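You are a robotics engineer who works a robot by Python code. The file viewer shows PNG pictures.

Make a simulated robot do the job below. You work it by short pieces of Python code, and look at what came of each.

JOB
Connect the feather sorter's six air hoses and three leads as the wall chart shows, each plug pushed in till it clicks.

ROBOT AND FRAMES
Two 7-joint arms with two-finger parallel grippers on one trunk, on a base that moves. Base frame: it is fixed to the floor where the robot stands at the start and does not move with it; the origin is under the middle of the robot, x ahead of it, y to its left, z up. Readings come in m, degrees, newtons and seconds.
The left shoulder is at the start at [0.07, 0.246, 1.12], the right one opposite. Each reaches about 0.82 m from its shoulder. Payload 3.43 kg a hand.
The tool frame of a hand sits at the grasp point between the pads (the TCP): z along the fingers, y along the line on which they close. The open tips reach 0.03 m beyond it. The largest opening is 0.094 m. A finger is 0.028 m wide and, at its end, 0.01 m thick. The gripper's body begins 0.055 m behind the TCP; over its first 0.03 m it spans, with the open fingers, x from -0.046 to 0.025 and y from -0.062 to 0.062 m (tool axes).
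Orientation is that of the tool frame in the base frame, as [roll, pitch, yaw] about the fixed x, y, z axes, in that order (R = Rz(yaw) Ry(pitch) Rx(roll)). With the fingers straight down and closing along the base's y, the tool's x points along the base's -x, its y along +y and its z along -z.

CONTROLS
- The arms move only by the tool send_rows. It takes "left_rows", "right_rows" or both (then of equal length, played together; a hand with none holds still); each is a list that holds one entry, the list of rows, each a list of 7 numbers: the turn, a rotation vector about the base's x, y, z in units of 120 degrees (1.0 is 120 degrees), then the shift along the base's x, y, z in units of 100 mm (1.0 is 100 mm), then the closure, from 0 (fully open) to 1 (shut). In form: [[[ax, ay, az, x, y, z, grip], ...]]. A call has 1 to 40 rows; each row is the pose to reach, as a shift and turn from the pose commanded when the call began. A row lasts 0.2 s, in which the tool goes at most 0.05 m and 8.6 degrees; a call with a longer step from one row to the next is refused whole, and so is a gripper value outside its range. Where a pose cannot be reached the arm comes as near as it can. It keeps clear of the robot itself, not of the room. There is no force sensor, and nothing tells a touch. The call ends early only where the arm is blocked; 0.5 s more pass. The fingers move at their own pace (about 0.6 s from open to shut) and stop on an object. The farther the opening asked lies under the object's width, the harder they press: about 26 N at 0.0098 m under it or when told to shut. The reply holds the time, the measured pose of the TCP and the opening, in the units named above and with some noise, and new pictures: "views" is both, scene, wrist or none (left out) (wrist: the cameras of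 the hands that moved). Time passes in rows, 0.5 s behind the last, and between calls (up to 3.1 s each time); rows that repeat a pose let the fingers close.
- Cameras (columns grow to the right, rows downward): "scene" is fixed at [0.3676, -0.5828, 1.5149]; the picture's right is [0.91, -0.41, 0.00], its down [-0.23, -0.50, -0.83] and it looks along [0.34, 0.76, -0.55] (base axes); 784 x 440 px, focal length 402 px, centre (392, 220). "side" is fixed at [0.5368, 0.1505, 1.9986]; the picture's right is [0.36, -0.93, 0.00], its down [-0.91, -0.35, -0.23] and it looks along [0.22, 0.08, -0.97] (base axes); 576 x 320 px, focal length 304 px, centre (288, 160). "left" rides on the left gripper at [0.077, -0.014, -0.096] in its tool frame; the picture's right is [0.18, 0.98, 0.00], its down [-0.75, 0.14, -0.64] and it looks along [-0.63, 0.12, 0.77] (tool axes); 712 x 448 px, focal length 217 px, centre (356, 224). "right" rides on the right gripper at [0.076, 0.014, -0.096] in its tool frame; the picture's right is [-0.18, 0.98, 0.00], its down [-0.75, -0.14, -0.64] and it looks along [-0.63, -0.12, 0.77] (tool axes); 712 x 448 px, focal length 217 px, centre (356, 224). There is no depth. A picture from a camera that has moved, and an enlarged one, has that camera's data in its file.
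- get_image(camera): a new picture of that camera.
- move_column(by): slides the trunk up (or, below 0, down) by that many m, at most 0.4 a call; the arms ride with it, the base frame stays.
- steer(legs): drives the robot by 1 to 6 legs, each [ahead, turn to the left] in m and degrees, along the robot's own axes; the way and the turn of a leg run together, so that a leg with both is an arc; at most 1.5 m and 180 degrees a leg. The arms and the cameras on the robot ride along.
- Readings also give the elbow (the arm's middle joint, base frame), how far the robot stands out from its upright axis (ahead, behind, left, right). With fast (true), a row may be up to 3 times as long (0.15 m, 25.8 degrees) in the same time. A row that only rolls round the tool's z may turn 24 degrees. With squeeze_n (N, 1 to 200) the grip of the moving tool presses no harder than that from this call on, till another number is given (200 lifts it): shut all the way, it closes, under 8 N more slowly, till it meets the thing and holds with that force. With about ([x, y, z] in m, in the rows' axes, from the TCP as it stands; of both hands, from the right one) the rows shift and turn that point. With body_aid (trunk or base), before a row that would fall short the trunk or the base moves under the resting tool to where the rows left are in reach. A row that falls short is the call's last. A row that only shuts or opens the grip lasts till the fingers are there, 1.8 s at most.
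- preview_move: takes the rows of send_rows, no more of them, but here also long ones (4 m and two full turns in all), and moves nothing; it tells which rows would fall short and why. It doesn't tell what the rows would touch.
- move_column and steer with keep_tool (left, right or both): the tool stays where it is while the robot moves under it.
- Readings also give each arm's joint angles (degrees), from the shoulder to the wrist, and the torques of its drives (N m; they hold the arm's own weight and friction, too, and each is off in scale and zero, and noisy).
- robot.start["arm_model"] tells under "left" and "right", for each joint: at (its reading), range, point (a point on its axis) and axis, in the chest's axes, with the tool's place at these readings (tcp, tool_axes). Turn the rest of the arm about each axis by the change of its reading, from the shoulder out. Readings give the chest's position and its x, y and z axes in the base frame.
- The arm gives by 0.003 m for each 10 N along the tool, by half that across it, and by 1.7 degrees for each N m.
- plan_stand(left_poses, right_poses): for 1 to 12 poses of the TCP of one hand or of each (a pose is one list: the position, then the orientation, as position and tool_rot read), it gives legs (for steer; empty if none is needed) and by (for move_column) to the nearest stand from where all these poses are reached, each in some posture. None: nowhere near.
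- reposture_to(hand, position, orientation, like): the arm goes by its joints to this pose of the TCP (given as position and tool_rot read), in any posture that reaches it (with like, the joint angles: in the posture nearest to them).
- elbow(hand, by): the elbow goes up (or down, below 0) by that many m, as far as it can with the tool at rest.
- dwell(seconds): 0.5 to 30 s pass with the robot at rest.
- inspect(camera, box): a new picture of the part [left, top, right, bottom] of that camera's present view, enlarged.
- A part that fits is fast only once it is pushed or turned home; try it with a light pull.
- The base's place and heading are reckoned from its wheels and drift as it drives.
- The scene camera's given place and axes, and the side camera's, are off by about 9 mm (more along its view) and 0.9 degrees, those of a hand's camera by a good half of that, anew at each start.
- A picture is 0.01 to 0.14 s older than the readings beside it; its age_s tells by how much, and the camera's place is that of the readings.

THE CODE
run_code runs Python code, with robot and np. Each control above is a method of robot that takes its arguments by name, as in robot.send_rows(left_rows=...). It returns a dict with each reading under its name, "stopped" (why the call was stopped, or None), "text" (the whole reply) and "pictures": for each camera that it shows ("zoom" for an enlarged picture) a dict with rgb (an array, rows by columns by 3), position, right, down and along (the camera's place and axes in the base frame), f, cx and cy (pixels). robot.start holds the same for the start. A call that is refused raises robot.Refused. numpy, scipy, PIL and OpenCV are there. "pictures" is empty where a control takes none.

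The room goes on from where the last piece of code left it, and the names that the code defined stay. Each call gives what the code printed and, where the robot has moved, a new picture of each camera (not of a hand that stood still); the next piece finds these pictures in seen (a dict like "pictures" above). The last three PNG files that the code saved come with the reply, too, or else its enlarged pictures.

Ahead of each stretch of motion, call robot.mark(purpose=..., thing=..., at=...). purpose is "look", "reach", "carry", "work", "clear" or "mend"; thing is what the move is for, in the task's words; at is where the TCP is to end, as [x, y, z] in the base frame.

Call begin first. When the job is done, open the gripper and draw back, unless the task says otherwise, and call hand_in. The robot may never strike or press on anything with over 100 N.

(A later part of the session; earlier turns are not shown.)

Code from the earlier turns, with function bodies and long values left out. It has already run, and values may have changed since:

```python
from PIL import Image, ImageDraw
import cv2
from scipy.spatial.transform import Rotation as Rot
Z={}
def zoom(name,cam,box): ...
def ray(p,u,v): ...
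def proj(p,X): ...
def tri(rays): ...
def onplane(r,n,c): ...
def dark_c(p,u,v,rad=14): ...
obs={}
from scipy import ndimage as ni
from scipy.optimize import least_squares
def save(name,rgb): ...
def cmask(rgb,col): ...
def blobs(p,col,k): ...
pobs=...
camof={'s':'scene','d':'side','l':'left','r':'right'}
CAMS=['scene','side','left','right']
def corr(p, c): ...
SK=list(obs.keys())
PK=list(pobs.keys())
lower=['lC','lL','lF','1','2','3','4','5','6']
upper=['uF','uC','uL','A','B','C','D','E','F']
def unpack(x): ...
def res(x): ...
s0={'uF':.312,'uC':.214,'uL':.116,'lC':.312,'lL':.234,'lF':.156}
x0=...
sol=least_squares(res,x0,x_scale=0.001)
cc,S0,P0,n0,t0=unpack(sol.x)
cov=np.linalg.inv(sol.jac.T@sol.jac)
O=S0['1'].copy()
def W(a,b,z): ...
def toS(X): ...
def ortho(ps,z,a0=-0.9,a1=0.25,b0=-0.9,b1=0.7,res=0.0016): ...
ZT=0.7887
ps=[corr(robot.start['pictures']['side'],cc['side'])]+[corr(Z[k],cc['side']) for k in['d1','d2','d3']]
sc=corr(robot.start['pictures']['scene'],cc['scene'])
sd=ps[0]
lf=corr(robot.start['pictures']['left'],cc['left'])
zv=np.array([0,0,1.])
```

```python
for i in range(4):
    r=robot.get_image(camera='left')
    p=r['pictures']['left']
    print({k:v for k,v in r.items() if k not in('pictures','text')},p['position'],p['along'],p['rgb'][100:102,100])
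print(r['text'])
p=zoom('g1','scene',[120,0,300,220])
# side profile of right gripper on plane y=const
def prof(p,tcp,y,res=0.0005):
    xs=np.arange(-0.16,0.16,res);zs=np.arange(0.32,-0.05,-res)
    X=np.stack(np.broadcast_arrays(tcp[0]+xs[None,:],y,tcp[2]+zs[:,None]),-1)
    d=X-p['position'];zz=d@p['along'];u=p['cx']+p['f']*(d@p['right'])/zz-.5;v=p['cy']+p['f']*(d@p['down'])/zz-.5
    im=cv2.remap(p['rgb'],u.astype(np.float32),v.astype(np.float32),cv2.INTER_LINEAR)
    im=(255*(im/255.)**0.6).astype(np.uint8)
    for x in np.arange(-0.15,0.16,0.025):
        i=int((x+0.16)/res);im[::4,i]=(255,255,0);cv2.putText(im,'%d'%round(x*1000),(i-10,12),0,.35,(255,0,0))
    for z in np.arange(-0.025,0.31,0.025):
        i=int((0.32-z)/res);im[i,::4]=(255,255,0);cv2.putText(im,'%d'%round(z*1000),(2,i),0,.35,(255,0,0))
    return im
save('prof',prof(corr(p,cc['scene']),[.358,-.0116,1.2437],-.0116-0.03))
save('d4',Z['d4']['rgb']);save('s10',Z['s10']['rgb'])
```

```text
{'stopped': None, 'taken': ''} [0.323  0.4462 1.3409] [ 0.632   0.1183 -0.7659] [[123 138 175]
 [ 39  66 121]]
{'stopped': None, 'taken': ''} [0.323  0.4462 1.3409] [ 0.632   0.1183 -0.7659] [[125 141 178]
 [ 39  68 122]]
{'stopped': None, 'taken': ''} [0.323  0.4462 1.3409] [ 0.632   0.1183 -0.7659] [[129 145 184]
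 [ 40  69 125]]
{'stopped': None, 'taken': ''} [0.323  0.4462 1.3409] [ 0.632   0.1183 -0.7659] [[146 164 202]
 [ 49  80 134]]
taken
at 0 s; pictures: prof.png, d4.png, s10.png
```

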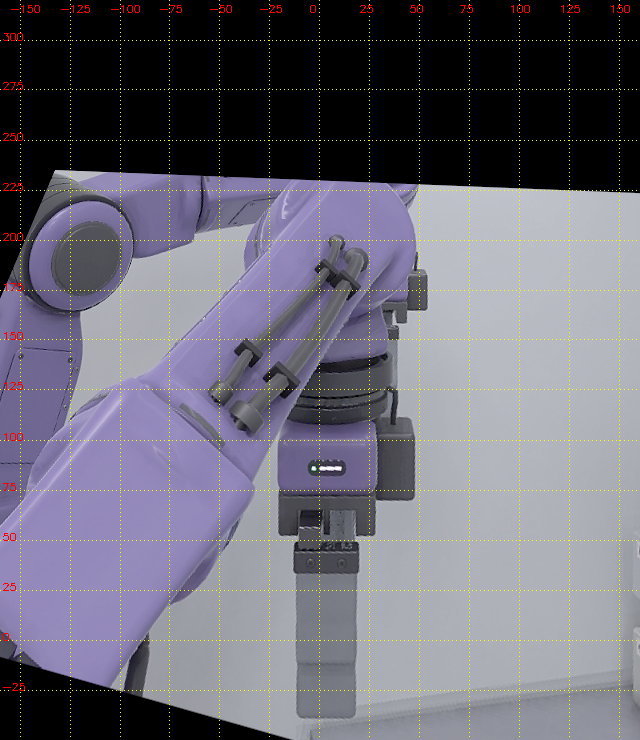

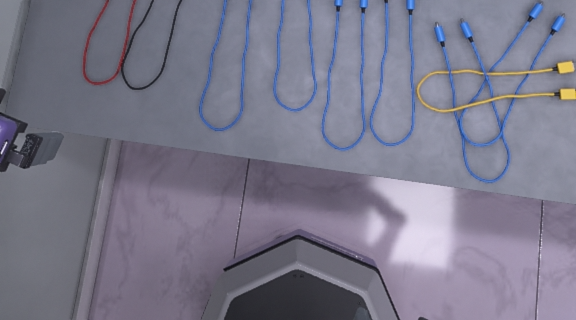

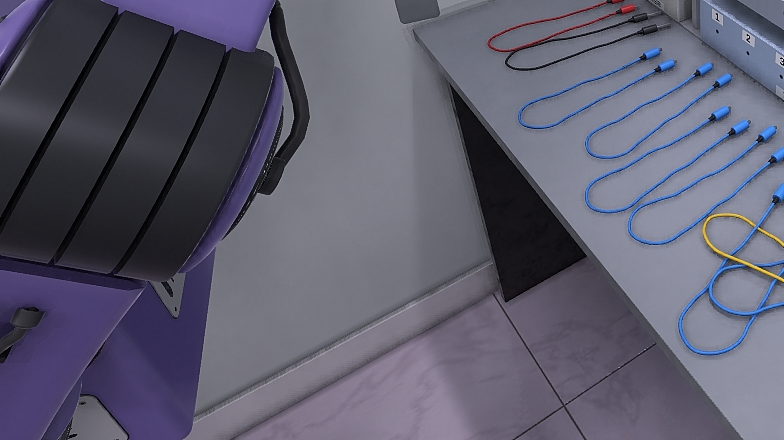

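```python
AM=robot.start['arm_model']
def fk(hand,q,full=False):
    m=AM[hand];R=np.eye(3);t=np.zeros(3);pts=[];axs=[]
    for i in range(7):
        a=np.array(m['axis'][i]);a=a/np.linalg.norm(a);p=np.array(m['point'][i])
        pts.append(R@p+t);axs.append(R@a)
        th=np.radians(q[i]-m['at'][i]);K=np.array([[0,-a[2],a[1]],[a[2],0,-a[0]],[-a[1],a[0],0]])
        Ri=np.eye(3)+np.sin(th)*K+(1-np.cos(th))*K@K
        t=t+R@(p-Ri@p);R=R@Ri
    P=R@np.array(m['tcp'])+t;RR=R@np.array(m['tool_axes']).T
    return (P,RR,np.array(pts),np.array(axs)) if full else (P,RR)
def jac(hand,q):
    P,R,pts,axs=fk(hand,q,True)
    return np.r_[np.cross(axs,P-pts).T,axs.T],P,R,pts
def ik(hand,P,R,q0,it=60,cen=0.02):
    q=np.array(q0,float);rg=np.array(AM[hand]['range']);mid=rg.mean(1);hw=(rg[:,1]-rg[:,0])/2
    for i in range(it):
        J,p,r,_=jac(hand,q);e=np.r_[P-p,Rot.from_matrix(R@r.T).as_rotvec()*0.3];J=J.copy();J[3:]*=0.3
        Ji=J.T@np.linalg.inv(J@J.T+1e-4*np.eye(6))
        u=(q-mid)/hw;g=-cen*5*u**5
        dq=Ji@e+(np.eye(7)-Ji@J)@g
        dq*=min(1,0.3/np.abs(dq).max())
        q=np.clip(q+np.degrees(dq),rg[:,0],rg[:,1])
    p,r=fk(hand,q)
    return q,np.linalg.norm(P-p)+0.3*np.linalg.norm(Rot.from_matrix(R@r.T).as_rotvec())
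def Rtool(psi,al):
    psi=np.radians(psi);al=np.radians(al)
    z=np.array([np.sin(al)*np.cos(psi),np.sin(al)*np.sin(psi),-np.cos(al)]);y=np.array([-np.sin(psi),np.cos(psi),0])
    return np.array([np.cross(y,z),y,z]).T
YAW=np.degrees(sol.x[26])
def rpy(R): return list(Rot.from_matrix(R).as_euler('xyz',degrees=True))
poses={k:(S0[k]-n0*0.027+[0,0,.025],Rtool(YAW,22)) for k in ['lC','uF','lF','1','A','3','C','4','6','F']}
for k,ps_ in [('H5a',15),('H6b',-33),('Y2',-92),('Y1',-85),('H3a',0),('R1',0)]: poses[k]=(P0[k]+[0,0,.027],Rtool(YAW+ps_,22))
def evalstand(hand,d,th,dz,verbose=False):
    c=np.array([d,0,1.1192+dz]);Rb=Rot.from_euler('z',th,degrees=True).as_matrix();out={}
    for k,(P,R) in poses.items():
        q,e=ik(hand,Rb.T@(P-c),Rb.T@R,AM[hand]['at'],80)
        rg=np.array(AM[hand]['range']);mg=np.minimum(q-rg[:,0],rg[:,1]-q)
        el=toS(Rb@fk(hand,q,True)[2][3]+c)
        out[k]=(e,mg.min())
        if verbose: print(k,round(e,4),q.round(0),el.round(2))
    return out
for d in(0.18,0.24,0.30):
  for th in (0,13):
    for dz in (0,-0.1):
        for h in('left','right'):
            o=evalstand(h,d,th,dz);print(d,th,dz,h,[k for k in o if o[k][0]>0.002])
for h in('left','right'):
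    ks=['lC','uF','1','A','3','C'] if h=='left' else ['4','6','F','H5a','H6b','Y2']
    print(h,robot.plan_stand(**{h+'_poses':[list(poses[k][0])+rpy(poses[k][1]) for k in ks]}))
```

```text
0.18 0 0 left ['6', 'H6b', 'Y1']
0.18 0 0 right ['lC', 'uF', 'lF', '1', 'A', '3', 'C', 'H3a', 'R1']
0.18 0 -0.1 left ['F', 'H6b']
0.18 0 -0.1 right ['lC', 'uF', 'lF', '1', 'A', '3', 'C', 'F', 'R1']
0.18 13 0 left ['6', 'F', 'H6b', 'Y2', 'Y1']
0.18 13 0 right ['lC', 'uF', 'lF', '1', 'A', 'R1']
0.18 13 -0.1 left ['6', 'F', 'H6b', 'Y2', 'Y1']
0.18 13 -0.1 right ['lC', 'uF', 'lF', '1', 'A', 'R1']
0.24 0 0 left []
0.24 0 0 right ['lC', 'uF', 'lF', '1', 'A', 'R1']
0.24 0 -0.1 left []
0.24 0 -0.1 right ['lC', 'uF', 'lF', '1', 'A', 'C', 'R1']
0.24 13 0 left ['6', 'F', 'H6b', 'Y2', 'Y1', 'H3a']
0.24 13 0 right ['lC', 'uF', 'lF', '1', 'A', 'R1']
0.24 13 -0.1 left ['6', 'F', 'H6b', 'Y2', 'Y1']
0.24 13 -0.1 right ['lC', 'uF', 'lF', '1', 'A', 'R1']
0.3 0 0 left []
0.3 0 0 right ['lC', 'uF', 'lF', '1', 'A', 'R1']
0.3 0 -0.1 left ['A']
0.3 0 -0.1 right ['lC', 'uF', 'lF', '1', 'A', 'R1']
0.3 13 0 left ['H6b', 'Y2', 'Y1']
0.3 13 0 right ['lC', 'uF', 'lF', '1', 'A', 'R1']
0.3 13 -0.1 left ['H6b', 'Y2', 'Y1']
0.3 13 -0.1 right ['lC', 'uF', 'lF', '1', 'A', 'R1']
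left {'stopped': None, 'text': 'legs: [[0.0, 18.4], [0.2372, 0.0], [0.0, -18.4]]\nby: 0.0', 'legs': [[0.0, 18.4], [0.2372, 0.0], [0.0, -18.4]], 'by': 0.0, 'pictures': {}}
right {'stopped': None, 'text': 'legs: [[0.0, 33.7], [0.2704, 0.0], [0.0, -33.7]]\nby: 0.0', 'legs': [[0.0, 33.7], [0.2704, 0.0], [0.0, -33.7]], 'by': 0.0, 'pictures': {}}
at 0 s; pictures: scene, side
```

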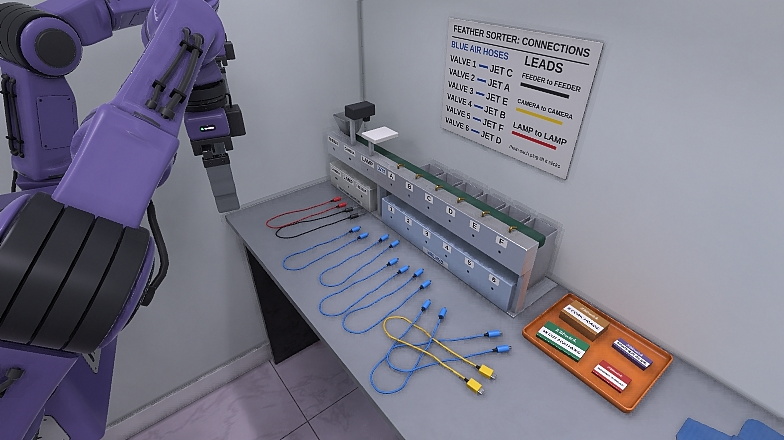

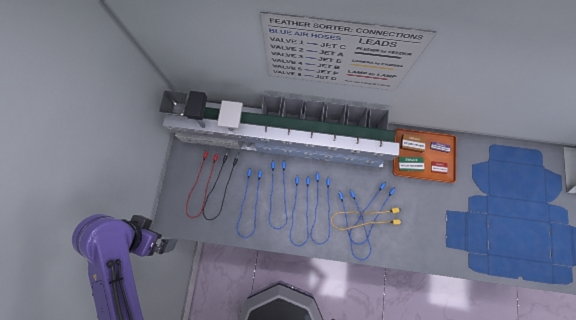

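```python
for h in('left','right'):
    print(h);evalstand(h,0.27,0,0,True)
# chest outline from scene camera
for uv in [(110,343),(107,400),(98,438),(112,348)]:
    for y in(-0.1,0,0.1): print(uv,y,onplane(ray(sc,*uv),np.array([0,1.,0]),y))
for z in(0.1,0.2,0.3,0.4): print(onplane(ray(sd,280,280),zv,z))
r=robot.preview_move(right_rows=[[[0,0,0,0.5,-1,-1,0]]]);print(r)
r=robot.preview_move(right_rows=[[[0,0,0,5,-1,-3,0]]]);print(r)
```

```text
left
lC 0.0 [138.  34. -43.  89.  56. -35. -68.] [-0.26  0.14  1.27]
uF 0.0 [139.  17. -57.  90.  71. -56. -60.] [-0.26  0.07  1.31]
lF 0.0 [145.  23. -28. 110.  49. -13. -63.] [-0.27  0.09  1.32]
1 0.0 [142.   4. -11. 117.  50.  -5. -44.] [-0.27 -0.02  1.33]
A 0.0 [158.  -5. -16. 119.  34. -25. -15.] [-0.34 -0.04  1.38]
3 0.0001 [140. -17.   2. 109.  10. -11.  24.] [-0.29 -0.12  1.31]
C 0.0 [155.  -5.  10. 110. -13. -30.  49.] [-0.33 -0.05  1.37]
4 0.0 [135. -13.  15.  99. -36. -24.  77.] [-0.27 -0.11  1.3 ]
6 0.0 [107.  -8.  49.  67. -60. -66. 104.] [-0.21 -0.12  1.19]
F 0.0 [121.  -6.  52.  69. -46. -75.  99.] [-0.23 -0.1   1.25]
H5a 0.0 [121.  -7.  40. 101. -68. -56. 140.] [-0.23 -0.1   1.25]
H6b 0.0001 [ 90. -17.  64.  52. -75. -66.  74.] [-0.23 -0.16  1.11]
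Y2 0.0 [ 96. -15.  61.  69. -58. -49.  12.] [-0.23 -0.15  1.14]
Y1 0.0 [ 96. -15.  59.  64. -55. -49.  13.] [-0.22 -0.15  1.13]
H3a 0.0 [134.  13.  17. 123.  62.  32. -69.] [-0.24  0.01  1.3 ]
R1 0.0 [142.  38. -34.  99.  47. -17. -71.] [-0.27  0.16  1.28]
right
lC 1.4449 [   6.  -23.  147.    2.  164.   70. -166.] [-0.5  -0.36  0.86]
uF 1.3578 [  29.  -23.   42.    2.   40.  127. -172.] [-0.45 -0.37  0.88]
lF 1.7425 [ -60.  -23.   89.    2.   96.  122. -172.] [-0.76 -0.28  0.99]
1 0.4399 [  80.  -23.   82.   20.   45.   85. -145.] [-0.31 -0.39  1.07]
A 0.2735 [ 100.  -23.   81.   38.   59.   93. -142.] [-0.3  -0.39  1.16]
3 0.0001 [  91.  -18.   72.   55.   60.   77. -137.] [-0.3  -0.42  1.12]
C 0.0001 [ 106.  -17.   75.   57.   70.   84. -143.] [-0.3  -0.42  1.18]
4 0.0 [  98.   -5.   66.   71.   66.   69. -132.] [-0.29 -0.49  1.15]
6 0.0 [ 106.   17.   55.   87.   73.   57. -137.] [-0.33 -0.6   1.18]
F 0.0 [ 116.   21.   62.   88.   79.   70. -148.] [-0.35 -0.61  1.23]
H5a 0.0 [ 107.   13.   53.  106.   60.   52. -121.] [-0.32 -0.58  1.19]
H6b 0.0 [ 105.   32.   52.   99.   54.   68. -105.] [-0.37 -0.66  1.17]
Y2 0.0 [109.  36.  49. 113.  55.  91. -54.] [-0.38 -0.68  1.18]
Y1 0.0 [106.  32.  51. 104.  56.  89. -63.] [-0.37 -0.66  1.17]
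H3a 0.0001 [  87.  -17.   72.   67.   49.   80. -123.] [-0.3  -0.42  1.09]
R1 1.1846 [  -2.  -23.  133.    2.  139.  146. -142.] [-0.54 -0.34  0.86]
(110, 343) -0.1 [ 0.1728 -0.1     1.0781]
(110, 343) 0 [0.1322 0.     0.9865]
(110, 343) 0.1 [0.0916 0.1    0.8949]
(107, 400) -0.1 [ 0.1327 -0.1     0.9718]
(107, 400) 0 [0.0838 0.     0.8582]
(107, 400) 0.1 [0.0349 0.1    0.7446]
(98, 438) -0.1 [ 0.0947 -0.1     0.8963]
(98, 438) 0 [0.038 0.    0.767]
(98, 438) 0.1 [-0.0188  0.1     0.6378]
(112, 348) -0.1 [ 0.1718 -0.1     1.0682]
(112, 348) 0 [0.131  0.     0.9746]
(112, 348) 0.1 [0.0902 0.1    0.8809]
[0.2612 0.1114 0.1   ]
[0.2757 0.1137 0.2   ]
[0.2901 0.1159 0.3   ]
[0.3045 0.1182 0.4   ]
{'stopped': None, 'text': 'every row is in reach', 'every row is in reach': '', 'pictures': {}}
{'stopped': None, 'text': 'right hand would fall short: row 1 (row 1: joint 7 at its end (1 is at the shoulder); short by 0.336 m and 0.0 degrees; no clear posture reaches the last pose from here; it does with the base 0.3 m ahead and 0.0 to the left; with body_aid the robot looks for a place from which the rows are in reach)', 'right hand would fall short': 'row 1 (row 1: joint 7 at its end (1 is at the shoulder); short by 0.336 m and 0.0 degrees; no clear posture reaches the last pose from here; it does with the base 0.3 m ahead and 0.0 to the left; with body_aid the robot looks for a place from which the rows are in reach)', 'pictures': {}}
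at 0 s; pictures: scene, side
```

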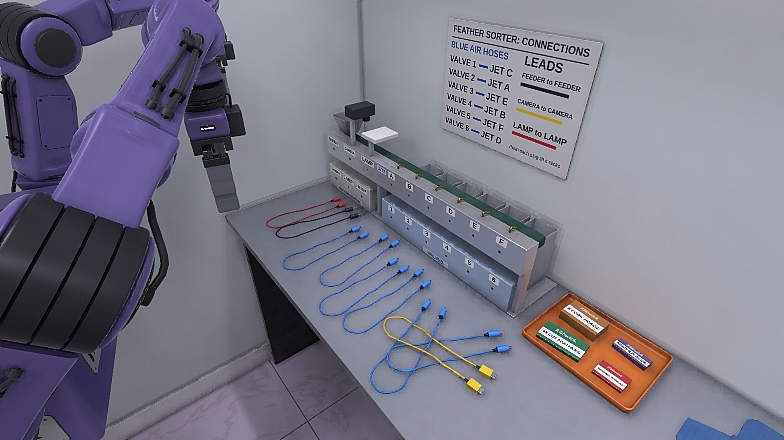

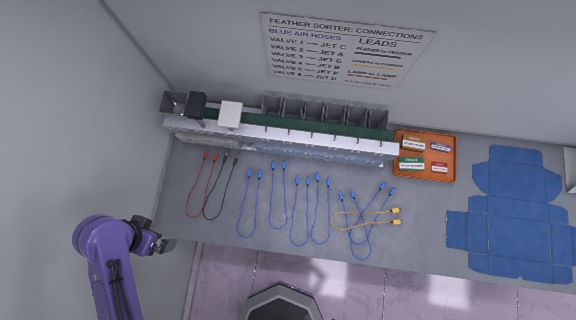

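```python
poses['H6a']=(P0['H6a']+[0,0,.027],Rtool(YAW-30,22))
for d,th,dz in[(0.26,0,-0.08),(0.26,-8,-0.08),(0.24,-8,-0.12)]:
    print(d,th,dz);evalstand('left',d,th,dz,True)
zoom('f1','left',[200,150,320,226+30])
zoom('f2','left',[400,180,520,256+30])
zoom('f3','left',[140,140,570,400])
```

```text
0.26 0 -0.08
lC 0.0 [139.  22. -52.  89.  66. -50. -61.] [-0.27  0.09  1.22]
uF 0.0 [140.  11. -64.  85.  75. -71. -50.] [-0.27  0.05  1.24]
lF 0.0 [147.   6. -37. 110.  60. -32. -55.] [-0.3   0.02  1.27]
1 0.0 [152.  -4. -15. 117.  36. -20. -20.] [-0.32 -0.04  1.28]
A 0.0 [166.  -7. -17. 113.  29. -40.  -3.] [-0.39 -0.04  1.31]
3 0.0 [150.  -8.   7. 108. -10. -25.  45.] [-0.32 -0.07  1.27]
C 0.0 [161.   5.  15. 105. -17. -48.  57.] [-0.35 -0.    1.3 ]
4 0.0 [142.  -3.  22.  99. -34. -38.  76.] [-0.29 -0.06  1.25]
6 0.0 [116.  -7.  51.  66. -50. -72.  99.] [-0.23 -0.11  1.15]
F 0.0 [126.  -7.  55.  62. -36. -84.  95.] [-0.26 -0.1   1.19]
H5a 0.0 [132.  -4.  43. 103. -54. -60. 130.] [-0.27 -0.08  1.22]
H6b 0.0 [100. -16.  66.  54. -64. -71.  72.] [-0.24 -0.16  1.08]
Y2 0.0 [108. -14.  63.  71. -45. -54.   9.] [-0.24 -0.14  1.11]
Y1 0.0 [107. -13.  61.  65. -43. -55.  11.] [-0.24 -0.14  1.11]
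H3a 0.0001 [154. -17.   5. 125.  20.  -9.  13.] [-0.35 -0.11  1.28]
R1 0.0 [143.  20. -43. 101.  63. -34. -68.] [-0.28  0.09  1.24]
H6a 0.0 [107. -11.  58.  63. -60. -64.  73.] [-0.23 -0.13  1.11]
0.26 -8 -0.08
lC 0.0 [138.  25. -65.  92.  79. -56. -69.] [-0.23  0.06  1.22]
uF 0.0 [139.  16. -77.  88.  83. -76. -55.] [-0.24  0.02  1.24]
lF 0.0 [147.   7. -50. 115.  74. -37. -67.] [-0.27 -0.02  1.27]
1 0.0 [155.  -2. -26. 124.  51. -20. -37.] [-0.31 -0.06  1.29]
A 0.0001 [166. -13. -32. 120.  46. -43. -18.] [-0.38 -0.09  1.31]
3 0.0 [154. -10.  -3. 117.   8. -20.  27.] [-0.32 -0.11  1.28]
C 0.0 [168.  -1.   1. 113.  -3. -42.  44.] [-0.37 -0.05  1.32]
4 0.0 [149.  -7.  10. 108. -20. -29.  64.] [-0.3  -0.11  1.27]
6 0.0 [126.  -2.  38.  79. -43. -62.  99.] [-0.23 -0.13  1.19]
F 0.0 [135.   1.  43.  75. -32. -76.  95.] [-0.25 -0.11  1.23]
H5a 0.0 [141.  -3.  34. 111. -51. -50. 129.] [-0.27 -0.11  1.25]
H6b 0.0 [112.  -8.  52.  68. -56. -60.  75.] [-0.22 -0.17  1.13]
Y2 0.0 [120. -10.  49.  81. -32. -40.   3.] [-0.24 -0.17  1.16]
Y1 0.0 [119.  -9.  46.  77. -30. -41.   5.] [-0.23 -0.17  1.16]
H3a 0.0001 [156. -13.  -2. 132.  41.  -6. -11.] [-0.34 -0.12  1.29]
R1 0.0 [142.  22. -57. 105.  77. -41. -78.] [-0.24  0.05  1.23]
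H6a 0.0 [119.  -6.  44.  76. -52. -52.  74.] [-0.22 -0.15  1.16]
0.24 -8 -0.12
lC 0.0 [138.  22. -67.  88.  78. -62. -61.] [-0.25  0.05  1.18]
uF 0.0 [140.  16. -78.  81.  82. -81. -47.] [-0.26  0.03  1.2 ]
lF 0.0 [146.   2. -53. 111.  72. -46. -56.] [-0.29 -0.04  1.23]
1 0.0 [157.  -6. -28. 119.  46. -29. -25.] [-0.34 -0.07  1.26]
A 0.0001 [166. -14. -33. 112.  45. -51. -11.] [-0.4  -0.09  1.27]
3 0.0 [157.  -6.  -2. 112.   2. -29.  35.] [-0.35 -0.08  1.25]
C 0.0 [168.   1.   2. 105.  -1. -51.  45.] [-0.38 -0.03  1.28]
4 0.0 [151.  -2.  12. 103. -20. -38.  65.] [-0.32 -0.08  1.24]
6 0.0 [127.  -2.  39.  73. -37. -67.  94.] [-0.25 -0.12  1.16]
F 0.0 [135.  -1.  43.  65. -26. -83.  91.] [-0.27 -0.11  1.19]
H5a 0.0 [143.   1.  35. 108. -45. -56. 123.] [-0.29 -0.09  1.22]
H6b 0.0 [114.  -8.  53.  63. -49. -64.  70.] [-0.24 -0.16  1.1 ]
Y2 0.0 [122.  -8.  52.  77. -27. -48.   1.] [-0.26 -0.16  1.13]
Y1 0.0 [121.  -8.  49.  73. -25. -49.   3.] [-0.25 -0.15  1.13]
H3a 0.0001 [161. -12.  -3. 129.  17. -15.  15.] [-0.38 -0.1   1.26]
R1 0.0 [141.  17. -60. 102.  77. -49. -69.] [-0.26  0.03  1.2 ]
H6a 0.0 [120.  -5.  45.  71. -45. -57.  69.] [-0.24 -0.14  1.13]
at 0 s; pictures: 039_zoom.png, 040_zoom.png, 041_zoom.png
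```

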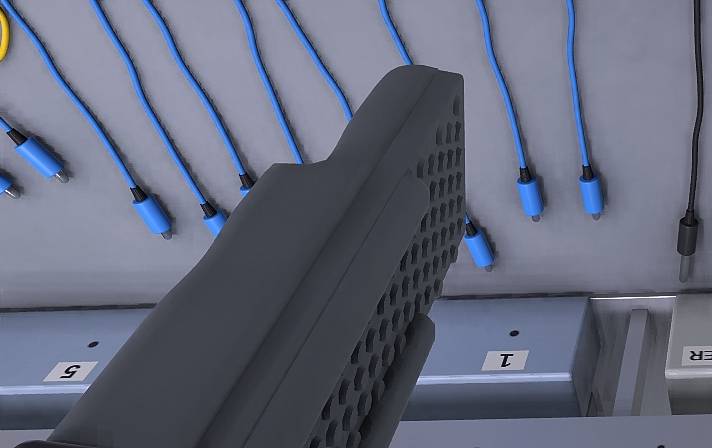

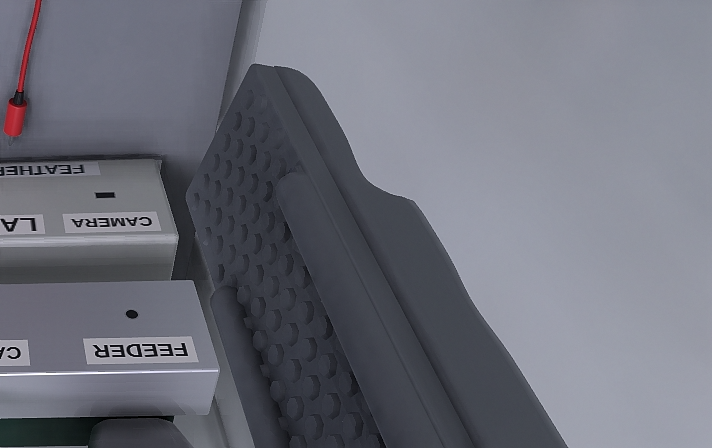

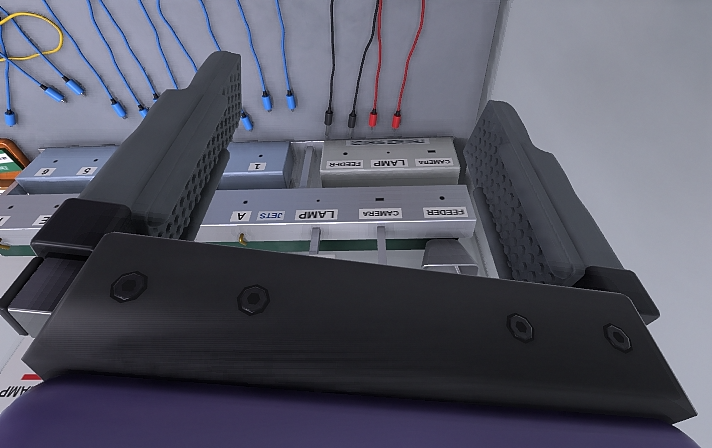

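```python
LOG=[]
def log(r,tag=''):
    d={k:v for k,v in r.items() if k not in('text',)};d['tag']=tag;LOG.append(d);return r
def show(r):
    for k in['t','stopped','left_position','left_tool_rot','left_grip_width','left_joint angles','left_joint torques','left_elbow','right_position','right_tool_rot','right_elbow','robot x, y, heading','chest position']:
        if k in r: print(k,r[k],end='; ')
    print()
robot.mark(purpose='reach',thing='air hoses on the table',at=[0.69,0.41,1.165])
r=log(robot.steer(legs=[[0.25,-5]]),'steer');print(r['text'])
r=log(robot.move_column(by=-0.08),'column');print(r['text'])
```

```text
t: 2.3
left_position: [0.6926, 0.4147, 1.2454]
left_tool_rot: [179.9, -0.1, 175.1]
left_grip_width: 0.094
left_joint angles: [169.2, -4.1, -42.2, 83.7, 46.2, -110.7, -5.3]
left_joint torques: [6.06, -6.38, -2.87, -7.35, 0.03, -0.28, 0.16]
left_elbow: [0.416, 0.2209, 1.4022]
right_position: [0.6098, -0.0518, 1.2439]
right_tool_rot: [-179.9, -0.1, 175.2]
right_grip_width: 0.0938
right_joint angles: [140.9, 19.4, 86.0, 89.3, 92.0, 129.0, -152.5]
right_joint torques: [8.92, 3.02, 8.34, -3.53, 0.18, 0.16, 0.05]
right_elbow: [0.4749, -0.3445, 1.3365]
trunk travel left (down, up): [-0.7, 0.14]
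robot x, y, heading: [0.2516, -0.0131, -4.7]
stands out: [0.455, 0.272, 0.523, 0.378]
chest position: [0.2535, -0.0096, 1.1189]
chest axes: [[0.9964, -0.0853, -0.0014], [0.0853, 0.9964, -0.0001], [0.0014, 0.0, 1.0]]
t: 3.9
left_position: [0.6904, 0.4158, 1.166]
left_tool_rot: [179.9, 0.0, 175.1]
left_grip_width: 0.094
left_joint angles: [169.1, -4.1, -42.3, 83.6, 46.3, -110.7, -5.3]
left_joint torques: [5.94, -6.3, -2.75, -6.84, -0.05, -0.09, 0.06]
left_elbow: [0.4178, 0.2182, 1.3197]
right_position: [0.6076, -0.0513, 1.1644]
right_tool_rot: [-179.9, 0.0, 175.2]
right_grip_width: 0.0938
right_joint angles: [141.0, 19.4, 85.9, 89.3, 92.2, 128.9, -152.4]
right_joint torques: [8.73, 3.24, 8.04, -3.24, 0.09, 0.06, 0.05]
right_elbow: [0.4734, -0.3441, 1.2621]
trunk travel left (down, up): [-0.62, 0.22]
robot x, y, heading: [0.2515, -0.0131, -4.7]
stands out: [0.453, 0.272, 0.523, 0.378]
chest position: [0.2522, -0.0091, 1.0397]
chest axes: [[0.9964, -0.0853, 0.0002], [0.0853, 0.9964, 0.0], [-0.0002, 0.0, 1.0]]
at 4 s; pictures: scene, right, left, side
```

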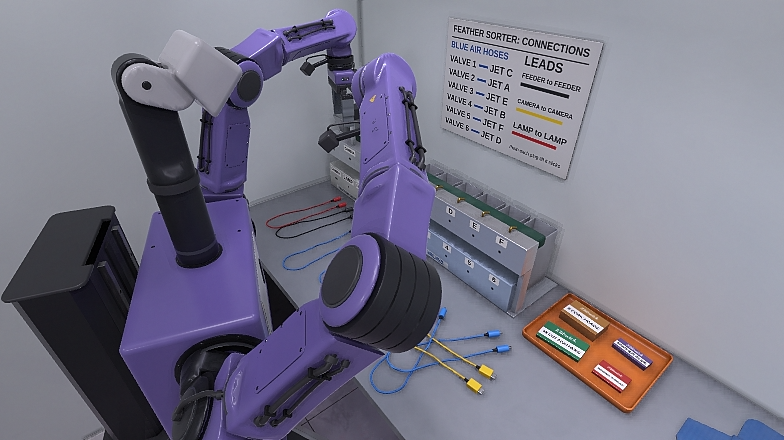

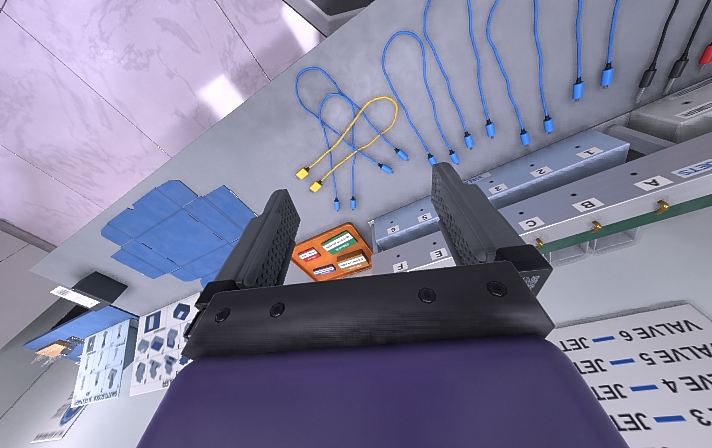

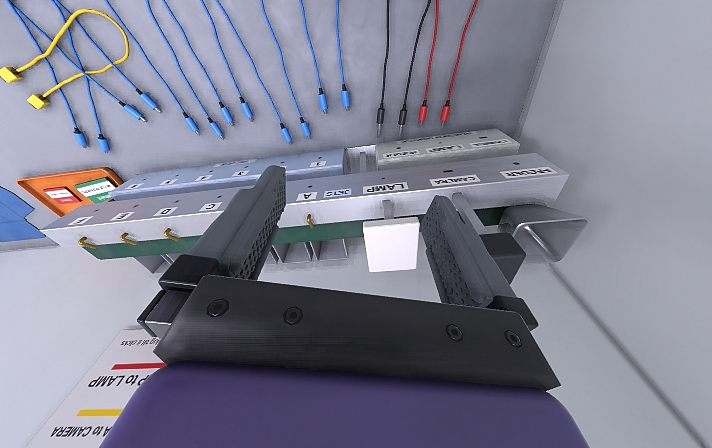

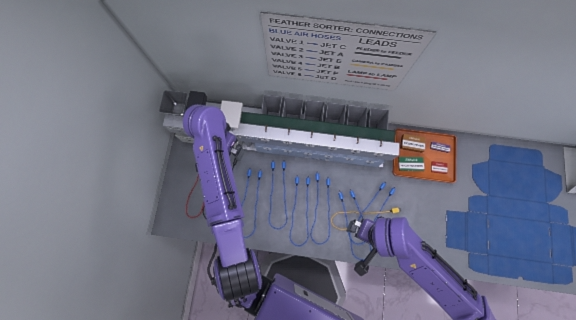

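```python
SZ={'scene':(784,440,402.3),'side':(576,320,304.4),'left':(712,448,217.1),'right':(712,448,217.1)}
def zoomat(cam,u,v,mag=6):
    w,h,f=SZ[cam];bw,bh=w/mag,h/mag
    l=int(round(min(max(u-bw/2,0),w-bw-1)));t=int(round(min(max(v-bh/2,0),h-bh-1)))
    return robot.inspect(camera=cam,box=[l,t,l+int(round(bw)),t+int(round(bh))])['pictures']['zoom']
def camT(p):
    R=np.array([p['right'],p['down'],p['along']]).T;U,_,Vt=np.linalg.svd(R);T=np.eye(4);T[:3,:3]=U@Vt;T[:3,3]=p['position'];return T
def withT(p,T):
    q=dict(p);q['position']=T[:3,3].copy();q['right'],q['down'],q['along']=T[:3,:3].T.copy();return q
def se3(c):
    T=np.eye(4);T[:3,:3]=Rot.from_rotvec(c[3:6]).as_matrix();T[:3,3]=c[:3];return T
def ise3(T): return np.r_[T[:3,3],Rot.from_matrix(T[:3,:3]).as_rotvec()]
def toolT(r,h='left'):
    T=np.eye(4);T[:3,:3]=Rot.from_euler('xyz',r[h+'_tool_rot'],degrees=True).as_matrix();T[:3,3]=r[h+'_position'];return T
inv=np.linalg.inv
X0={}
for h in('left','right'):
    X0[h]=inv(toolT(robot.start,h))@camT(robot.start['pictures'][h]);print(h,X0[h]);print(inv(toolT(LOG[-1],h))@camT(seen[h]))
def pp(p,X):
    X=np.atleast_2d(X);d=X-p['position'];z=d@p['along']
    return np.c_[p['cx']+p['f']*(d@p['right'])/z,p['cy']+p['f']*(d@p['down'])/z]
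def line(im,p,X,col=(255,255,0),closed=False):
    uv=pp(p,X)-.5;cv2.polylines(im,[(uv*16).round().astype(np.int32)],closed,col,1,cv2.LINE_AA,4)
def fingers(im,p,w,T=np.eye(4)):
    for s in(-1,1):
        X=np.array([[.014,s*w/2,-.02],[.014,s*w/2,.03],[-.014,s*w/2,.03],[-.014,s*w/2,-.02]])
        line(im,p,X@T[:3,:3].T+T[:3,3])
XL=X0['left']@se3(cc['left'])
FZ=[zoomat('left',265,205),zoomat('left',445,235)]
ims=[]
for p in FZ:
    im=(255*(p['rgb']/255.)**0.6).astype(np.uint8).copy();fingers(im,withT(p,XL),.094);ims.append(im[:448,150:560])
save('fing',cv2.resize(np.hstack(ims),None,fx=1.5,fy=1.5,interpolation=cv2.INTER_CUBIC))
```

```text
left [[ 0.1842 -0.7528 -0.632   0.078 ]
 [ 0.9829  0.1434  0.1156 -0.0155]
 [ 0.0035 -0.6424  0.7663 -0.0953]
 [ 0.      0.      0.      1.    ]]
[[ 0.185  -0.7509 -0.634   0.0771]
 [ 0.9827  0.1422  0.1183 -0.0149]
 [ 0.0013 -0.6449  0.7643 -0.0958]
 [ 0.      0.      0.      1.    ]]
right [[-0.1841 -0.7537 -0.6309  0.0748]
 [ 0.9829 -0.1434 -0.1155  0.0162]
 [-0.0034 -0.6414  0.7672 -0.0962]
 [ 0.      0.      0.      1.    ]]
[[-0.1865 -0.7526 -0.6314  0.078 ]
 [ 0.9824 -0.1449 -0.1175  0.0158]
 [-0.003  -0.6423  0.7665 -0.0959]
 [ 0.      0.      0.      1.    ]]
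at 4 s; pictures: fing.png
```

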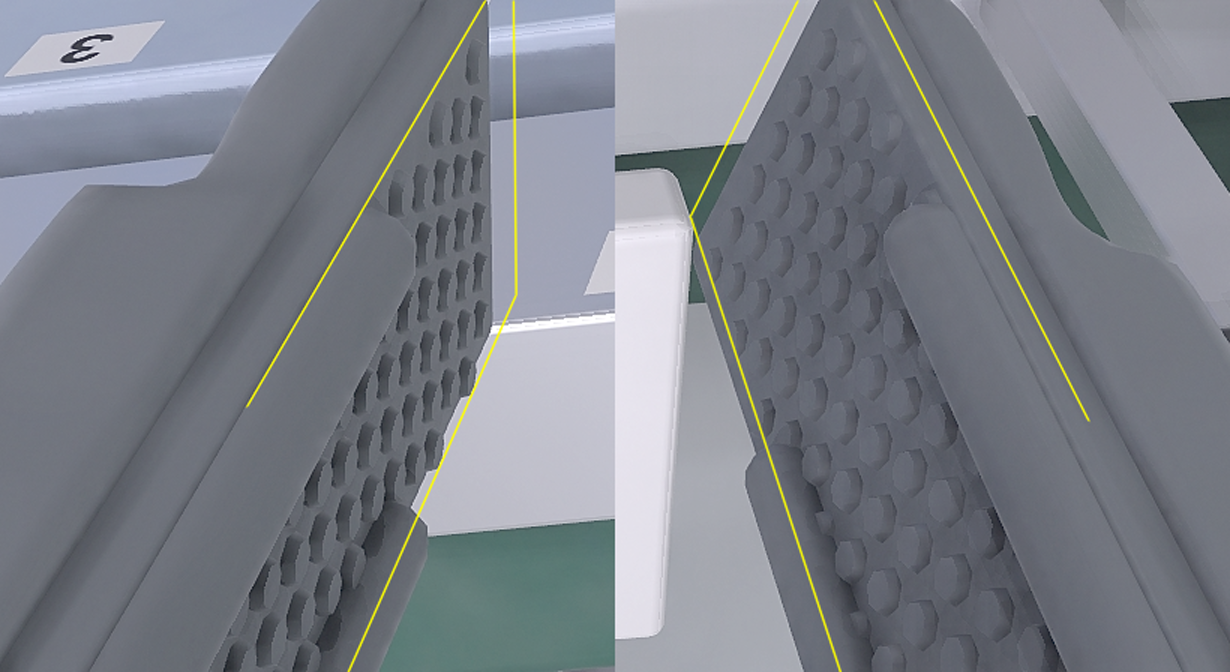

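```python
HOLE={k:0.0031 for k in SK};HOLE.update(uL=0.0019,lL=0.0019,uF=.0034,lF=.0034)
def hole_outline(k,S,n=24):
    if k in('uC','lC'):
        return np.array([S[k]+t0*a*.0067+zv*b*.0028 for a,b in[(-1,-1),(1,-1),(1,1),(-1,1)]])
    th=np.linspace(0,2*np.pi,n,endpoint=False)
    return S[k]+HOLE[k]*(np.cos(th)[:,None]*t0+np.sin(th)[:,None]*zv)
def find_hole(p,k,S,search=30):
    # p: zoom picture with estimated pose; returns centroid, area ratio
    uv=pp(p,hole_outline(k,S));c=uv.mean(0);A=abs(cv2.contourArea(uv.astype(np.float32)))
    ext=np.abs(uv-c).max();g=p['rgb'].astype(np.float32).mean(2);H,Wd=g.shape
    R=int(ext+8);t=np.zeros((2*R+1,2*R+1),np.float32)
    cv2.fillPoly(t,[((uv-c+R)*16).astype(np.int32)],1,cv2.LINE_8,4);t=1-cv2.GaussianBlur(t,(0,0),1)
    u0,v0=int(c[0])-R-search,int(c[1])-R-search;u1,v1=u0+2*(R+search)+1,v0+2*(R+search)+1
    u0,v0,u1,v1=max(u0,0),max(v0,0),min(u1,Wd),min(v1,H)
    if u1-u0<2*R+3 or v1-v0<2*R+3: return None
    m=cv2.matchTemplate(g[v0:v1,u0:u1],t,cv2.TM_CCOEFF_NORMED);_,mx,_,(i,j)=cv2.minMaxLoc(m)
    if mx<0.8: return None
    u,v=u0+i+R,v0+j+R;w=g[v-R:v+R+1,u-R:u+R+1]
    bg=np.median(w[t>.99]);lo=np.median(w[t<.2]) if (t<.2).any() else w.min()
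    if bg-lo<15 or lo>0.75*bg: return None
    mm=np.clip(((bg-w)/(bg-lo)-0.3)/0.4,0,1)*(cv2.dilate((t<.5).astype(np.uint8),np.ones((7,7),np.uint8))>0)
    yy,xx=np.mgrid[:2*R+1,:2*R+1];a=mm.sum()
    cen=np.array([u-R+(mm*xx).sum()/a+.5,v-R+(mm*yy).sum()/a+.5])
    M=cv2.moments(uv.astype(np.float32));off=np.array([M['m10'],M['m01']])/M['m00']-pp(p,S[k])[0]
    return cen-off,a/A,mx
def zooms_for(cam,T,pts,mag=6,margin=8):
    # take as few zooms as cover the points; T: estimated camera pose
    w,h,f=SZ[cam];base=withT({'f':f,'cx':w/2,'cy':h/2},T);out={};zs=[]
    for k,X in pts.items():
        if (X-T[:3,3])@T[:3,2]<0.02: continue
        u,v=pp(base,X)[0]
        if not(4<u<w-4 and 4<v<h-4): continue
        for z in zs:
            a,b=pp(z,X)[0];mg=margin*mag
            if mg<a<w-mg and mg<b<h-mg: out[k]=z;break
        else:
            z=withT(zoomat(cam,u,v,mag),T);zs.append(z);out[k]=z
    return out
def nrm(p,uv): return (np.array(uv)-[p['cx'],p['cy']])/p['f']
def holes(cam,T,S,search=40,keys=None,verbose=True):
    zs=zooms_for(cam,T,{k:S[k] for k in(keys or SK)},margin=12);o={}
    for k,z in zs.items():
        f=find_hole(z,k,S,search)
        if f is not None and 0.6<f[1]<1.5:
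            o[k]=nrm(z,f[0])
            if verbose: print(cam,k,(f[0]-pp(z,S[k])[0]).round(1),round(f[1],2),round(f[2],2))
    return o
TL1=camT(seen['left'])@se3(cc['left']);TR1=camT(seen['right'])@se3(cc['right'])
hL1=holes('left',TL1,S0);hR1=holes('right',TR1,S0)
save('dummy',np.zeros((8,8,3)))
```

```text
left uF [-6.8 24.3] 1.23 0.95
left uC [-2.  23.9] 0.99 0.88
left uL [ 2.9 23.4] 1.41 0.93
left lF [ 1.3 21.6] 1.24 0.96
left A [ 8.5 22.8] 1.12 0.96
left C [15.9 22.2] 1.11 0.96
left D [19.8 22.1] 1.11 0.95
left E [23.1 21.6] 1.08 0.92
left F [26.8 21.6] 1.08 0.93
left 1 [ 6.4 21.4] 1.13 0.93
left 2 [ 8.9 21.2] 1.13 0.95
left 3 [11.7 21.1] 1.13 0.94
left 4 [14. 21.] 1.14 0.93
left 5 [16.7 20.8] 1.16 0.94
left 6 [19.5 21. ] 1.21 0.92
right lF [-17.1  18.7] 1.21 0.96
right A [-14.4  15.6] 1.08 0.97
right B [-10.   13.6] 1.09 0.98
right C [-5.7 11.7] 1.1 0.97
right E [-0.2  9.1] 1.08 0.97
right F [2.  8.2] 1.08 0.97
right 1 [-9.4 14.7] 1.1 0.97
right 2 [-6.4 13.2] 1.1 0.97
right 3 [-3.8 12. ] 1.1 0.97
right 5 [ 0. 10.] 1.07 0.97
right 6 [1.7 9.3] 1.08 0.97
at 4 s; pictures: dummy.png
```

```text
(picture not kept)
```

```python
def pnp(o,S,T0,sig=0.3/1300,prior=(0.01,0.02),extra=None):
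    ks=list(o);X=np.array([S[k] for k in ks]);m=np.array([o[k] for k in ks])
    def f(c):
        T=T0@se3(c);d=(X-T[:3,3])@T[:3,:3]
        return np.r_[((d[:,:2]/d[:,2:]-m)/sig).ravel(),c[:3]/prior[0],c[3:]/prior[1]]
    s=least_squares(f,np.zeros(6),x_scale=1e-3,loss='soft_l1',f_scale=2)
    return T0@se3(s.x),np.sqrt(np.mean(s.fun[:-6]**2))*sig*1300,np.linalg.inv(s.jac.T@s.jac)
TL1,e,_=pnp(hL1,S0,TL1);print(e);TR1,e,_=pnp(hR1,S0,TR1);print(e)
def frame(psi,pit=0,rol=0):
    return Rot.from_euler('ZYX',[psi,-pit,rol]).as_matrix()   # x: plug axis, pit>0 nose up
def cyl(r,x0,x1,rho=0.0008,n=48):
    th=np.linspace(0,2*np.pi,n,endpoint=False);o=[]
    for a in np.radians([0,45,90]):
        rr=r-rho+rho*np.cos(a)
        for x in(x0+rho-rho*np.sin(a),x1-rho+rho*np.sin(a)): o.append(np.c_[np.full(n,x),rr*np.cos(th),rr*np.sin(th)])
    return np.vstack(o)
def rbox(hx,hy,hz,rho=0.0012,x0=0):
    ds=np.array([[1,0,0],[0,1,0],[0,0,1],[1,1,0],[1,0,1],[0,1,1],[1,1,1]],float);ds/=np.linalg.norm(ds,axis=1)[:,None]
    return np.vstack([(np.array([hx,hy,hz])-rho+rho*ds)*[a,b,c] for a in(-1,1) for b in(-1,1) for c in(-1,1)])+[x0,0,0]
DIM={'b':[.0128,.0066],'r':[.0128,.0066],'k':[.0128,.0066],'y':[.0128,.0088,.005]}
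def body(col,dim=None):
    d=DIM[col] if dim is None else dim
    return rbox(*d) if col=='y' else cyl(d[1],-d[0],d[0])
def colourness(c,col):
    r,g,b=c[...,0],c[...,1],c[...,2];s=r+g+b+30
    if col=='b': return (b-r)/s
    if col=='r': return (r-g)/s
    if col=='y': return ((r+g)/2-b)/s
    return 0.5-s/600
def hull(uv):
    return cv2.convexHull(uv.astype(np.float32))[:,0].astype(float)
def edges(p,pts,col,rng=8,step=2.5,occ=(),thr=0.1):
    h=hull(pp(p,pts));c=h.mean(0);E=[];img=cv2.GaussianBlur(p['rgb'].astype(np.float32),(0,0),0.6)
    hh=np.vstack([h,h[:1]]);sl=np.linalg.norm(np.diff(hh,axis=0),axis=1);cs=np.r_[0,np.cumsum(sl)]
    step=max(step,cs[-1]/160);ts=np.arange(-rng-5,rng+5.01,0.25);H,Wd=img.shape[:2]
    oh=[hull(pp(p,o)).astype(np.float32) for o in occ]
    for s in np.arange(0,cs[-1],step):
        i=min(np.searchsorted(cs,s,'right')-1,len(sl)-1);d=(hh[i+1]-hh[i])/sl[i];x=hh[i]+d*(s-cs[i]);n=np.array([d[1],-d[0]])
        if n@(x-c)<0:n=-n
        if not(6<x[0]<Wd-6 and 6<x[1]<H-6): continue
        if any(cv2.pointPolygonTest(o,(float(x[0]),float(x[1])),True)>-3 for o in oh): continue
        q=x+ts[:,None]*n-.5
        prof=cv2.remap(img,q[None,:,0].astype(np.float32),q[None,:,1].astype(np.float32),cv2.INTER_LINEAR,borderMode=cv2.BORDER_REPLICATE)[0]
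        k=colourness(prof,col);g=k[:-16]-k[16:];j=np.argmax(g[12:-12]-0.002*np.abs(ts[20:-20]))+20
        if g[j-8]<thr: continue
        ci=prof[j-14:j-9].mean(0);co=prof[j+10:j+15].mean(0);dv=ci-co
        a=(prof[j-10:j+11]-co)@dv/(dv@dv);t=ts[j-10]+0.25*(np.clip((a-.2)/.6,0,1).sum()-.5)
        E.append(np.r_[x+t*n,n])
    return np.array(E).reshape(-1,4)
def edge_res(p,pts,E):
    if len(E)==0: return np.zeros(0)
    uv=pp(p,pts);return (E[:,:2]*E[:,2:]).sum(1)-(uv@E[:,2:].T).max(0)
def cone(col): 
    h=DIM[col][0];return np.vstack([cyl(.0042,-h-.0002,-h,0,16),cyl(.003,-h-.011,-h-.0108,0,16)])
def place(pts,c,R): return pts@R.T+c
def fit_table(views,col,c0,psi0,zfix=None,fitdim=False,rngs=(8,4,3),freepitch=False):
    x=np.r_[c0,psi0,0,DIM[col]]
    def mk(x): return place(body(col,x[5:]),x[:3],frame(x[3],x[4]))
    for rg in rngs:
        Es=[edges(p,mk(x),col,rg,occ=[place(cone(col),x[:3],frame(x[3],x[4]))]+p.get('occ',[])) for p in views]
        def f(y):
            P=mk(y)
            return np.concatenate([edge_res(p,P,E)/.5 for p,E in zip(views,Es)]+[[(y[2]-(zfix or c0[2]))/(1e-5 if zfix else .01),y[4]/(0.3 if freepitch else 1e-3)],(y[5:]-DIM[col])/(0.002 if fitdim else 1e-6)])
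        s=least_squares(f,x,x_scale=np.r_[[1e-3]*3,.03,.03,[1e-3]*len(DIM[col])],loss='soft_l1',diff_step=None);x=s.x
    return x,[(len(E),round(float(np.median(np.abs(edge_res(p,mk(x),E)))),2) if len(E) else None) for p,E in zip(views,Es)],Es
TSC=camT(sc);TSD=camT(sd)
PSI0={'R1':-3,'R2':-3,'H1a':1,'H1b':1,'H2a':7,'H2b':8,'H3a':4,'H3b':4,'H4a':10,'H4b':8,'H5a':24,'H5b':33,'H6a':-29,'H6b':-25,'Y1':-78,'Y2':-85}
zl=zooms_for('left',TL1,P0,margin=14);zr=zooms_for('right',TR1,P0,margin=14)
PV={};PF={}
for k in PK:
    col={'R':'r','H':'b','Y':'y'}[k[0]]
    vs=[withT(Z[n],TSC if n[0]=='s' else TSD) for n,u,v in pobs[k] if n[0] in'sd']+[z[k] for z in(zl,zr) if k in z]
    x,st,Es=fit_table(vs,col,P0[k],np.radians(YAW+PSI0[k]),fitdim=True);PV[k]=(vs,Es);PF[k]=x
    print(k,(x[:3]-P0[k])*1000,round(np.degrees(x[3])-YAW,1),x[5:]*2000,st)
save('dummy',np.zeros((8,8,3)))
```

```text
0.15298966040707182
0.246229373045913
R1 [-1.8684 -0.0842 -0.6773] -6.3 [26.1048 13.0302] [(38, 0.42), (45, 0.21), (90, 0.45)]
R2 [-1.8655 -0.1248 -0.6258] -7.0 [26.0887 13.1331] [(36, 0.32), (47, 0.18), (92, 0.26)]
H1a [-1.9246 -0.3896 -1.0956] 0.4 [25.8538 13.6062] [(40, 0.92), (51, 0.23), (96, 0.15), (113, 0.17)]
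H1b [-1.8845 -0.4402 -1.1122] 0.3 [25.9289 13.524 ] [(39, 0.87), (52, 0.32), (95, 0.15), (103, 0.16)]
H2a [-2.2338 -0.5958 -1.0387] 8.2 [26.0514 13.3966] [(39, 0.7), (51, 0.32), (86, 0.33), (85, 0.24)]
H2b [-2.1892 -0.7051 -1.0438] 8.3 [25.9452 13.4773] [(38, 0.64), (52, 0.31), (85, 0.31), (79, 0.24)]
H3a [-1.8568 -0.4185 -1.1565] 4.2 [25.8045 13.5685] [(40, 0.7), (56, 0.48), (96, 0.27), (82, 0.23)]
H3b [-2.015  -0.4483 -1.1271] 3.2 [25.7743 13.4877] [(39, 0.65), (57, 0.43), (95, 0.21), (78, 0.32)]
H4a [-2.0533 -0.7065 -1.082 ] 9.1 [25.8261 13.414 ] [(39, 0.47), (57, 0.41), (91, 0.19), (72, 0.28)]
H4b [-1.998  -0.4502 -1.1333] 6.7 [25.7857 13.4601] [(39, 0.56), (59, 0.47), (95, 0.32), (51, 0.31)]
H5a [-2.191  -1.2501 -0.8266] 20.5 [26.0195 13.3668] [(38, 0.59), (62, 0.24), (107, 0.51), (73, 0.29)]
H5b [-2.2707 -1.9869 -0.4366] 30.7 [26.1068 13.3661] [(38, 0.96), (55, 0.7), (105, 0.58), (70, 0.23)]
H6a [-1.3719  0.5867 -1.0123] -29.8 [26.291  13.2625] [(37, 0.51), (73, 0.15), (87, 0.39), (59, 0.28)]
H6b [-1.285   0.5727 -1.0756] -27.0 [26.0279 13.523 ] [(37, 0.61), (76, 0.29), (94, 0.4), (59, 0.2)]
Y1 [ 0.1383  0.7546 -1.4875] -73.6 [24.7893 17.3373 10.997 ] [(44, 0.93), (93, 0.49), (118, 0.29), (73, 0.23)]
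Y2 [ 0.0745  0.8407 -1.5525] -81.3 [24.8192 17.3161 11.174 ] [(44, 0.88), (97, 0.74), (105, 0.47), (78, 0.23)]
at 4 s; pictures: dummy.png
```

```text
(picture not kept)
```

```python
DIM['b']=[.01298,.00672];DIM['r']=[.01303,.00657];DIM['y']=[.0124,.00866,.0055]
COLS={'uF':4,'uC':2.75,'uL':1.5,'lC':4,'lL':3,'lF':2}
for i,k in enumerate('ABCDEF'): COLS[k]=-i;COLS[str(i+1)]=-i
SP=0.07925
def mkS(zu): return {k:W(0,COLS[k]*SP,0.8367 if k in lower else zu) for k in SK}
VH={'scene':{},'L0':{},'R0':{},'L1':hL1,'R1':hR1}
for k in SK:
    for n,u,v in obs[k]: VH[{'s':'scene','l':'L0','r':'R0'}[n[0]]][k]=nrm(Z[n],(u,v))
VT={'scene':TSC,'side':TSD,'L0':camT(Z['l1'])@se3(cc['left']),'R0':camT(Z['r1'])@se3(cc['right']),'L1':TL1,'R1':TR1}
# plug views: (view name, picture)
PW={}
for k in PK:
    PW[k]=[({'s':'scene','d':'side','l':'L0','r':'R0'}[n[0]],Z[n]) for n,u,v in pobs[k]]+[(nm,z[k]) for nm,z in(('L1',zl),('R1',zr)) if k in z]
colof=lambda k:{'R':'r','H':'b','Y':'y','K':'k'}[k[0]]
VN=list(VT);zu=.9504;zt=.7875
def hc(col): return DIM[col][-1]
for it in range(2):
    ED={}
    for k in PK:
        col=colof(k);x=PF[k];R=frame(x[3])
        ED[k]=[edges(withT(p,VT[nm]),place(body(col),x[:3],R),col,4,occ=[place(cone(col),x[:3],R)]) for nm,p in PW[k]]
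    def f(y):
        T={nm:VT[nm]@se3(y[6*i:6*i+6]) for i,nm in enumerate(VN)};j=6*len(VN);S=mkS(y[j]);r=[]
        for nm,o in VH.items():
            d=(np.array([S[k] for k in o])-T[nm][:3,3])@T[nm][:3,:3]
            r.append(((d[:,:2]/d[:,2:]-np.array(list(o.values())))*(2425 if nm=='scene' else 1200)/0.2).ravel())
        for i,k in enumerate(PK):
            col=colof(k);P=place(BD[col],[y[j+2+3*i],y[j+3+3*i],y[j+1]+hc(col)],frame(y[j+4+3*i]))
            for (nm,p),E in zip(PW[k],ED[k]): r.append(edge_res(withT(p,T[nm]),P,E)/1.5)
        r.append(y[:j]/0.02)
        return np.concatenate(r)
    BD={c:body(c) for c in DIM}
    y0=np.r_[np.zeros(6*len(VN)),zu,zt,np.concatenate([[PF[k][0],PF[k][1],PF[k][3]] for k in PK])]
    s=least_squares(f,y0,x_scale=1e-3,loss='soft_l1',max_nfev=12);y=s.x;j=6*len(VN)
    for i,nm in enumerate(VN): VT[nm]=VT[nm]@se3(y[6*i:6*i+6]);print(nm,y[6*i:6*i+3]*1000,np.degrees(y[6*i+3:6*i+6]))
    zu,zt=y[j],y[j+1]
    for i,k in enumerate(PK): PF[k]=np.r_[y[j+2+3*i],y[j+3+3*i],zt+hc(colof(k)),y[j+4+3*i],0]
    print(zu,zt,np.sqrt(np.mean(s.fun**2)),np.sqrt(np.mean(s.fun[:140]**2)))
S=mkS(zu);ZT=zt;TSC=VT['scene'];TSD=VT['side']
for k in PK: print(k,toS(PF[k][:3]),round(np.degrees(PF[k][3])-YAW,1))
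print('cam reported->true',ise3(inv(camT(seen['left']))@VT['L1']),ise3(inv(camT(Z['l1']))@VT['L0']))
print(VT['L1'][:3,3]-seen['left']['position'],VT['R1'][:3,3]-seen['right']['position'],VT['L0'][:3,3]-Z['l1']['position'],VT['R0'][:3,3]-Z['r1']['position'])
```

```text
scene [-4.7437 -0.107  -3.2546] [-0.0069  0.223  -0.1016]
side [ 0.576   0.8053 -0.5459] [-0.0252 -0.0283 -0.0308]
L0 [1.5833 0.6915 1.0747] [ 0.053  -0.1436  0.0089]
R0 [ 2.0922 -1.299  -1.9997] [-0.0717 -0.1936  0.0556]
L1 [ 0.8253 -0.3423  0.2892] [-0.0375 -0.0933 -0.0161]
R1 [ 0.4616 -1.0512 -1.5325] [-0.1152 -0.1097  0.0391]
0.9505611321256225 0.7874811452897953 0.37586949243178 0.5645282626797236
scene [ 0.0527 -0.2069 -0.0641] [-0.0096 -0.0028  0.0077]
side [-1.5748  7.7158 -0.5051] [ 0.3595  0.0722 -0.0322]
L0 [-0.0143  0.1454 -0.0362] [ 0.0128  0.0012 -0.0003]
R0 [ 0.16    0.2922 -0.1582] [ 0.0219 -0.0147 -0.0062]
L1 [-0.0248  0.1002 -0.0094] [ 0.0135  0.0035 -0.0019]
R1 [ 0.0542  0.1097 -0.0407] [ 0.0097 -0.0068 -0.0058]
0.950579955985361 0.7875000043027778 0.3743342703821963 0.51656484333168
R1 [-0.0407  0.2545  0.7941] -5.8
R2 [-0.0462  0.2113  0.7941] -7.5
H1a [-0.0909  0.0656  0.7942] 0.1
H1b [-0.0909  0.0221  0.7942] 0.4
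H2a [-0.0473 -0.025   0.7942] 8.4
H2b [-0.0415 -0.0681  0.7942] 8.0
H3a [-0.096  -0.1292  0.7942] 4.0
H3b [-0.0934 -0.1726  0.7942] 3.2
H4a [-0.0707 -0.2083  0.7942] 9.0
H4b [-0.0855 -0.2531  0.7942] 6.7
H5a [-0.1342 -0.3088  0.7942] 20.5
H5b [-0.121  -0.3535  0.7942] 30.9
H6a [-0.0728 -0.4688  0.7942] -30.0
H6b [-0.0898 -0.508   0.7942] -27.4
Y1 [-0.1622 -0.524   0.793 ] -73.0
Y2 [-0.2061 -0.5303  0.793 ] -81.8
cam reported->true [-0.0006 -0.0053 -0.0013  0.0001 -0.0079 -0.0095] [ 0.0008 -0.0001  0.0036 -0.0016 -0.0065 -0.0104]
[-0.0048 -0.0011 -0.0024] [-0.0071  0.0011  0.0035] [ 0.0021  0.0012 -0.0028] [-0.0027  0.002   0.0022]
at 4 s; pictures: none, as the robot has not moved
```

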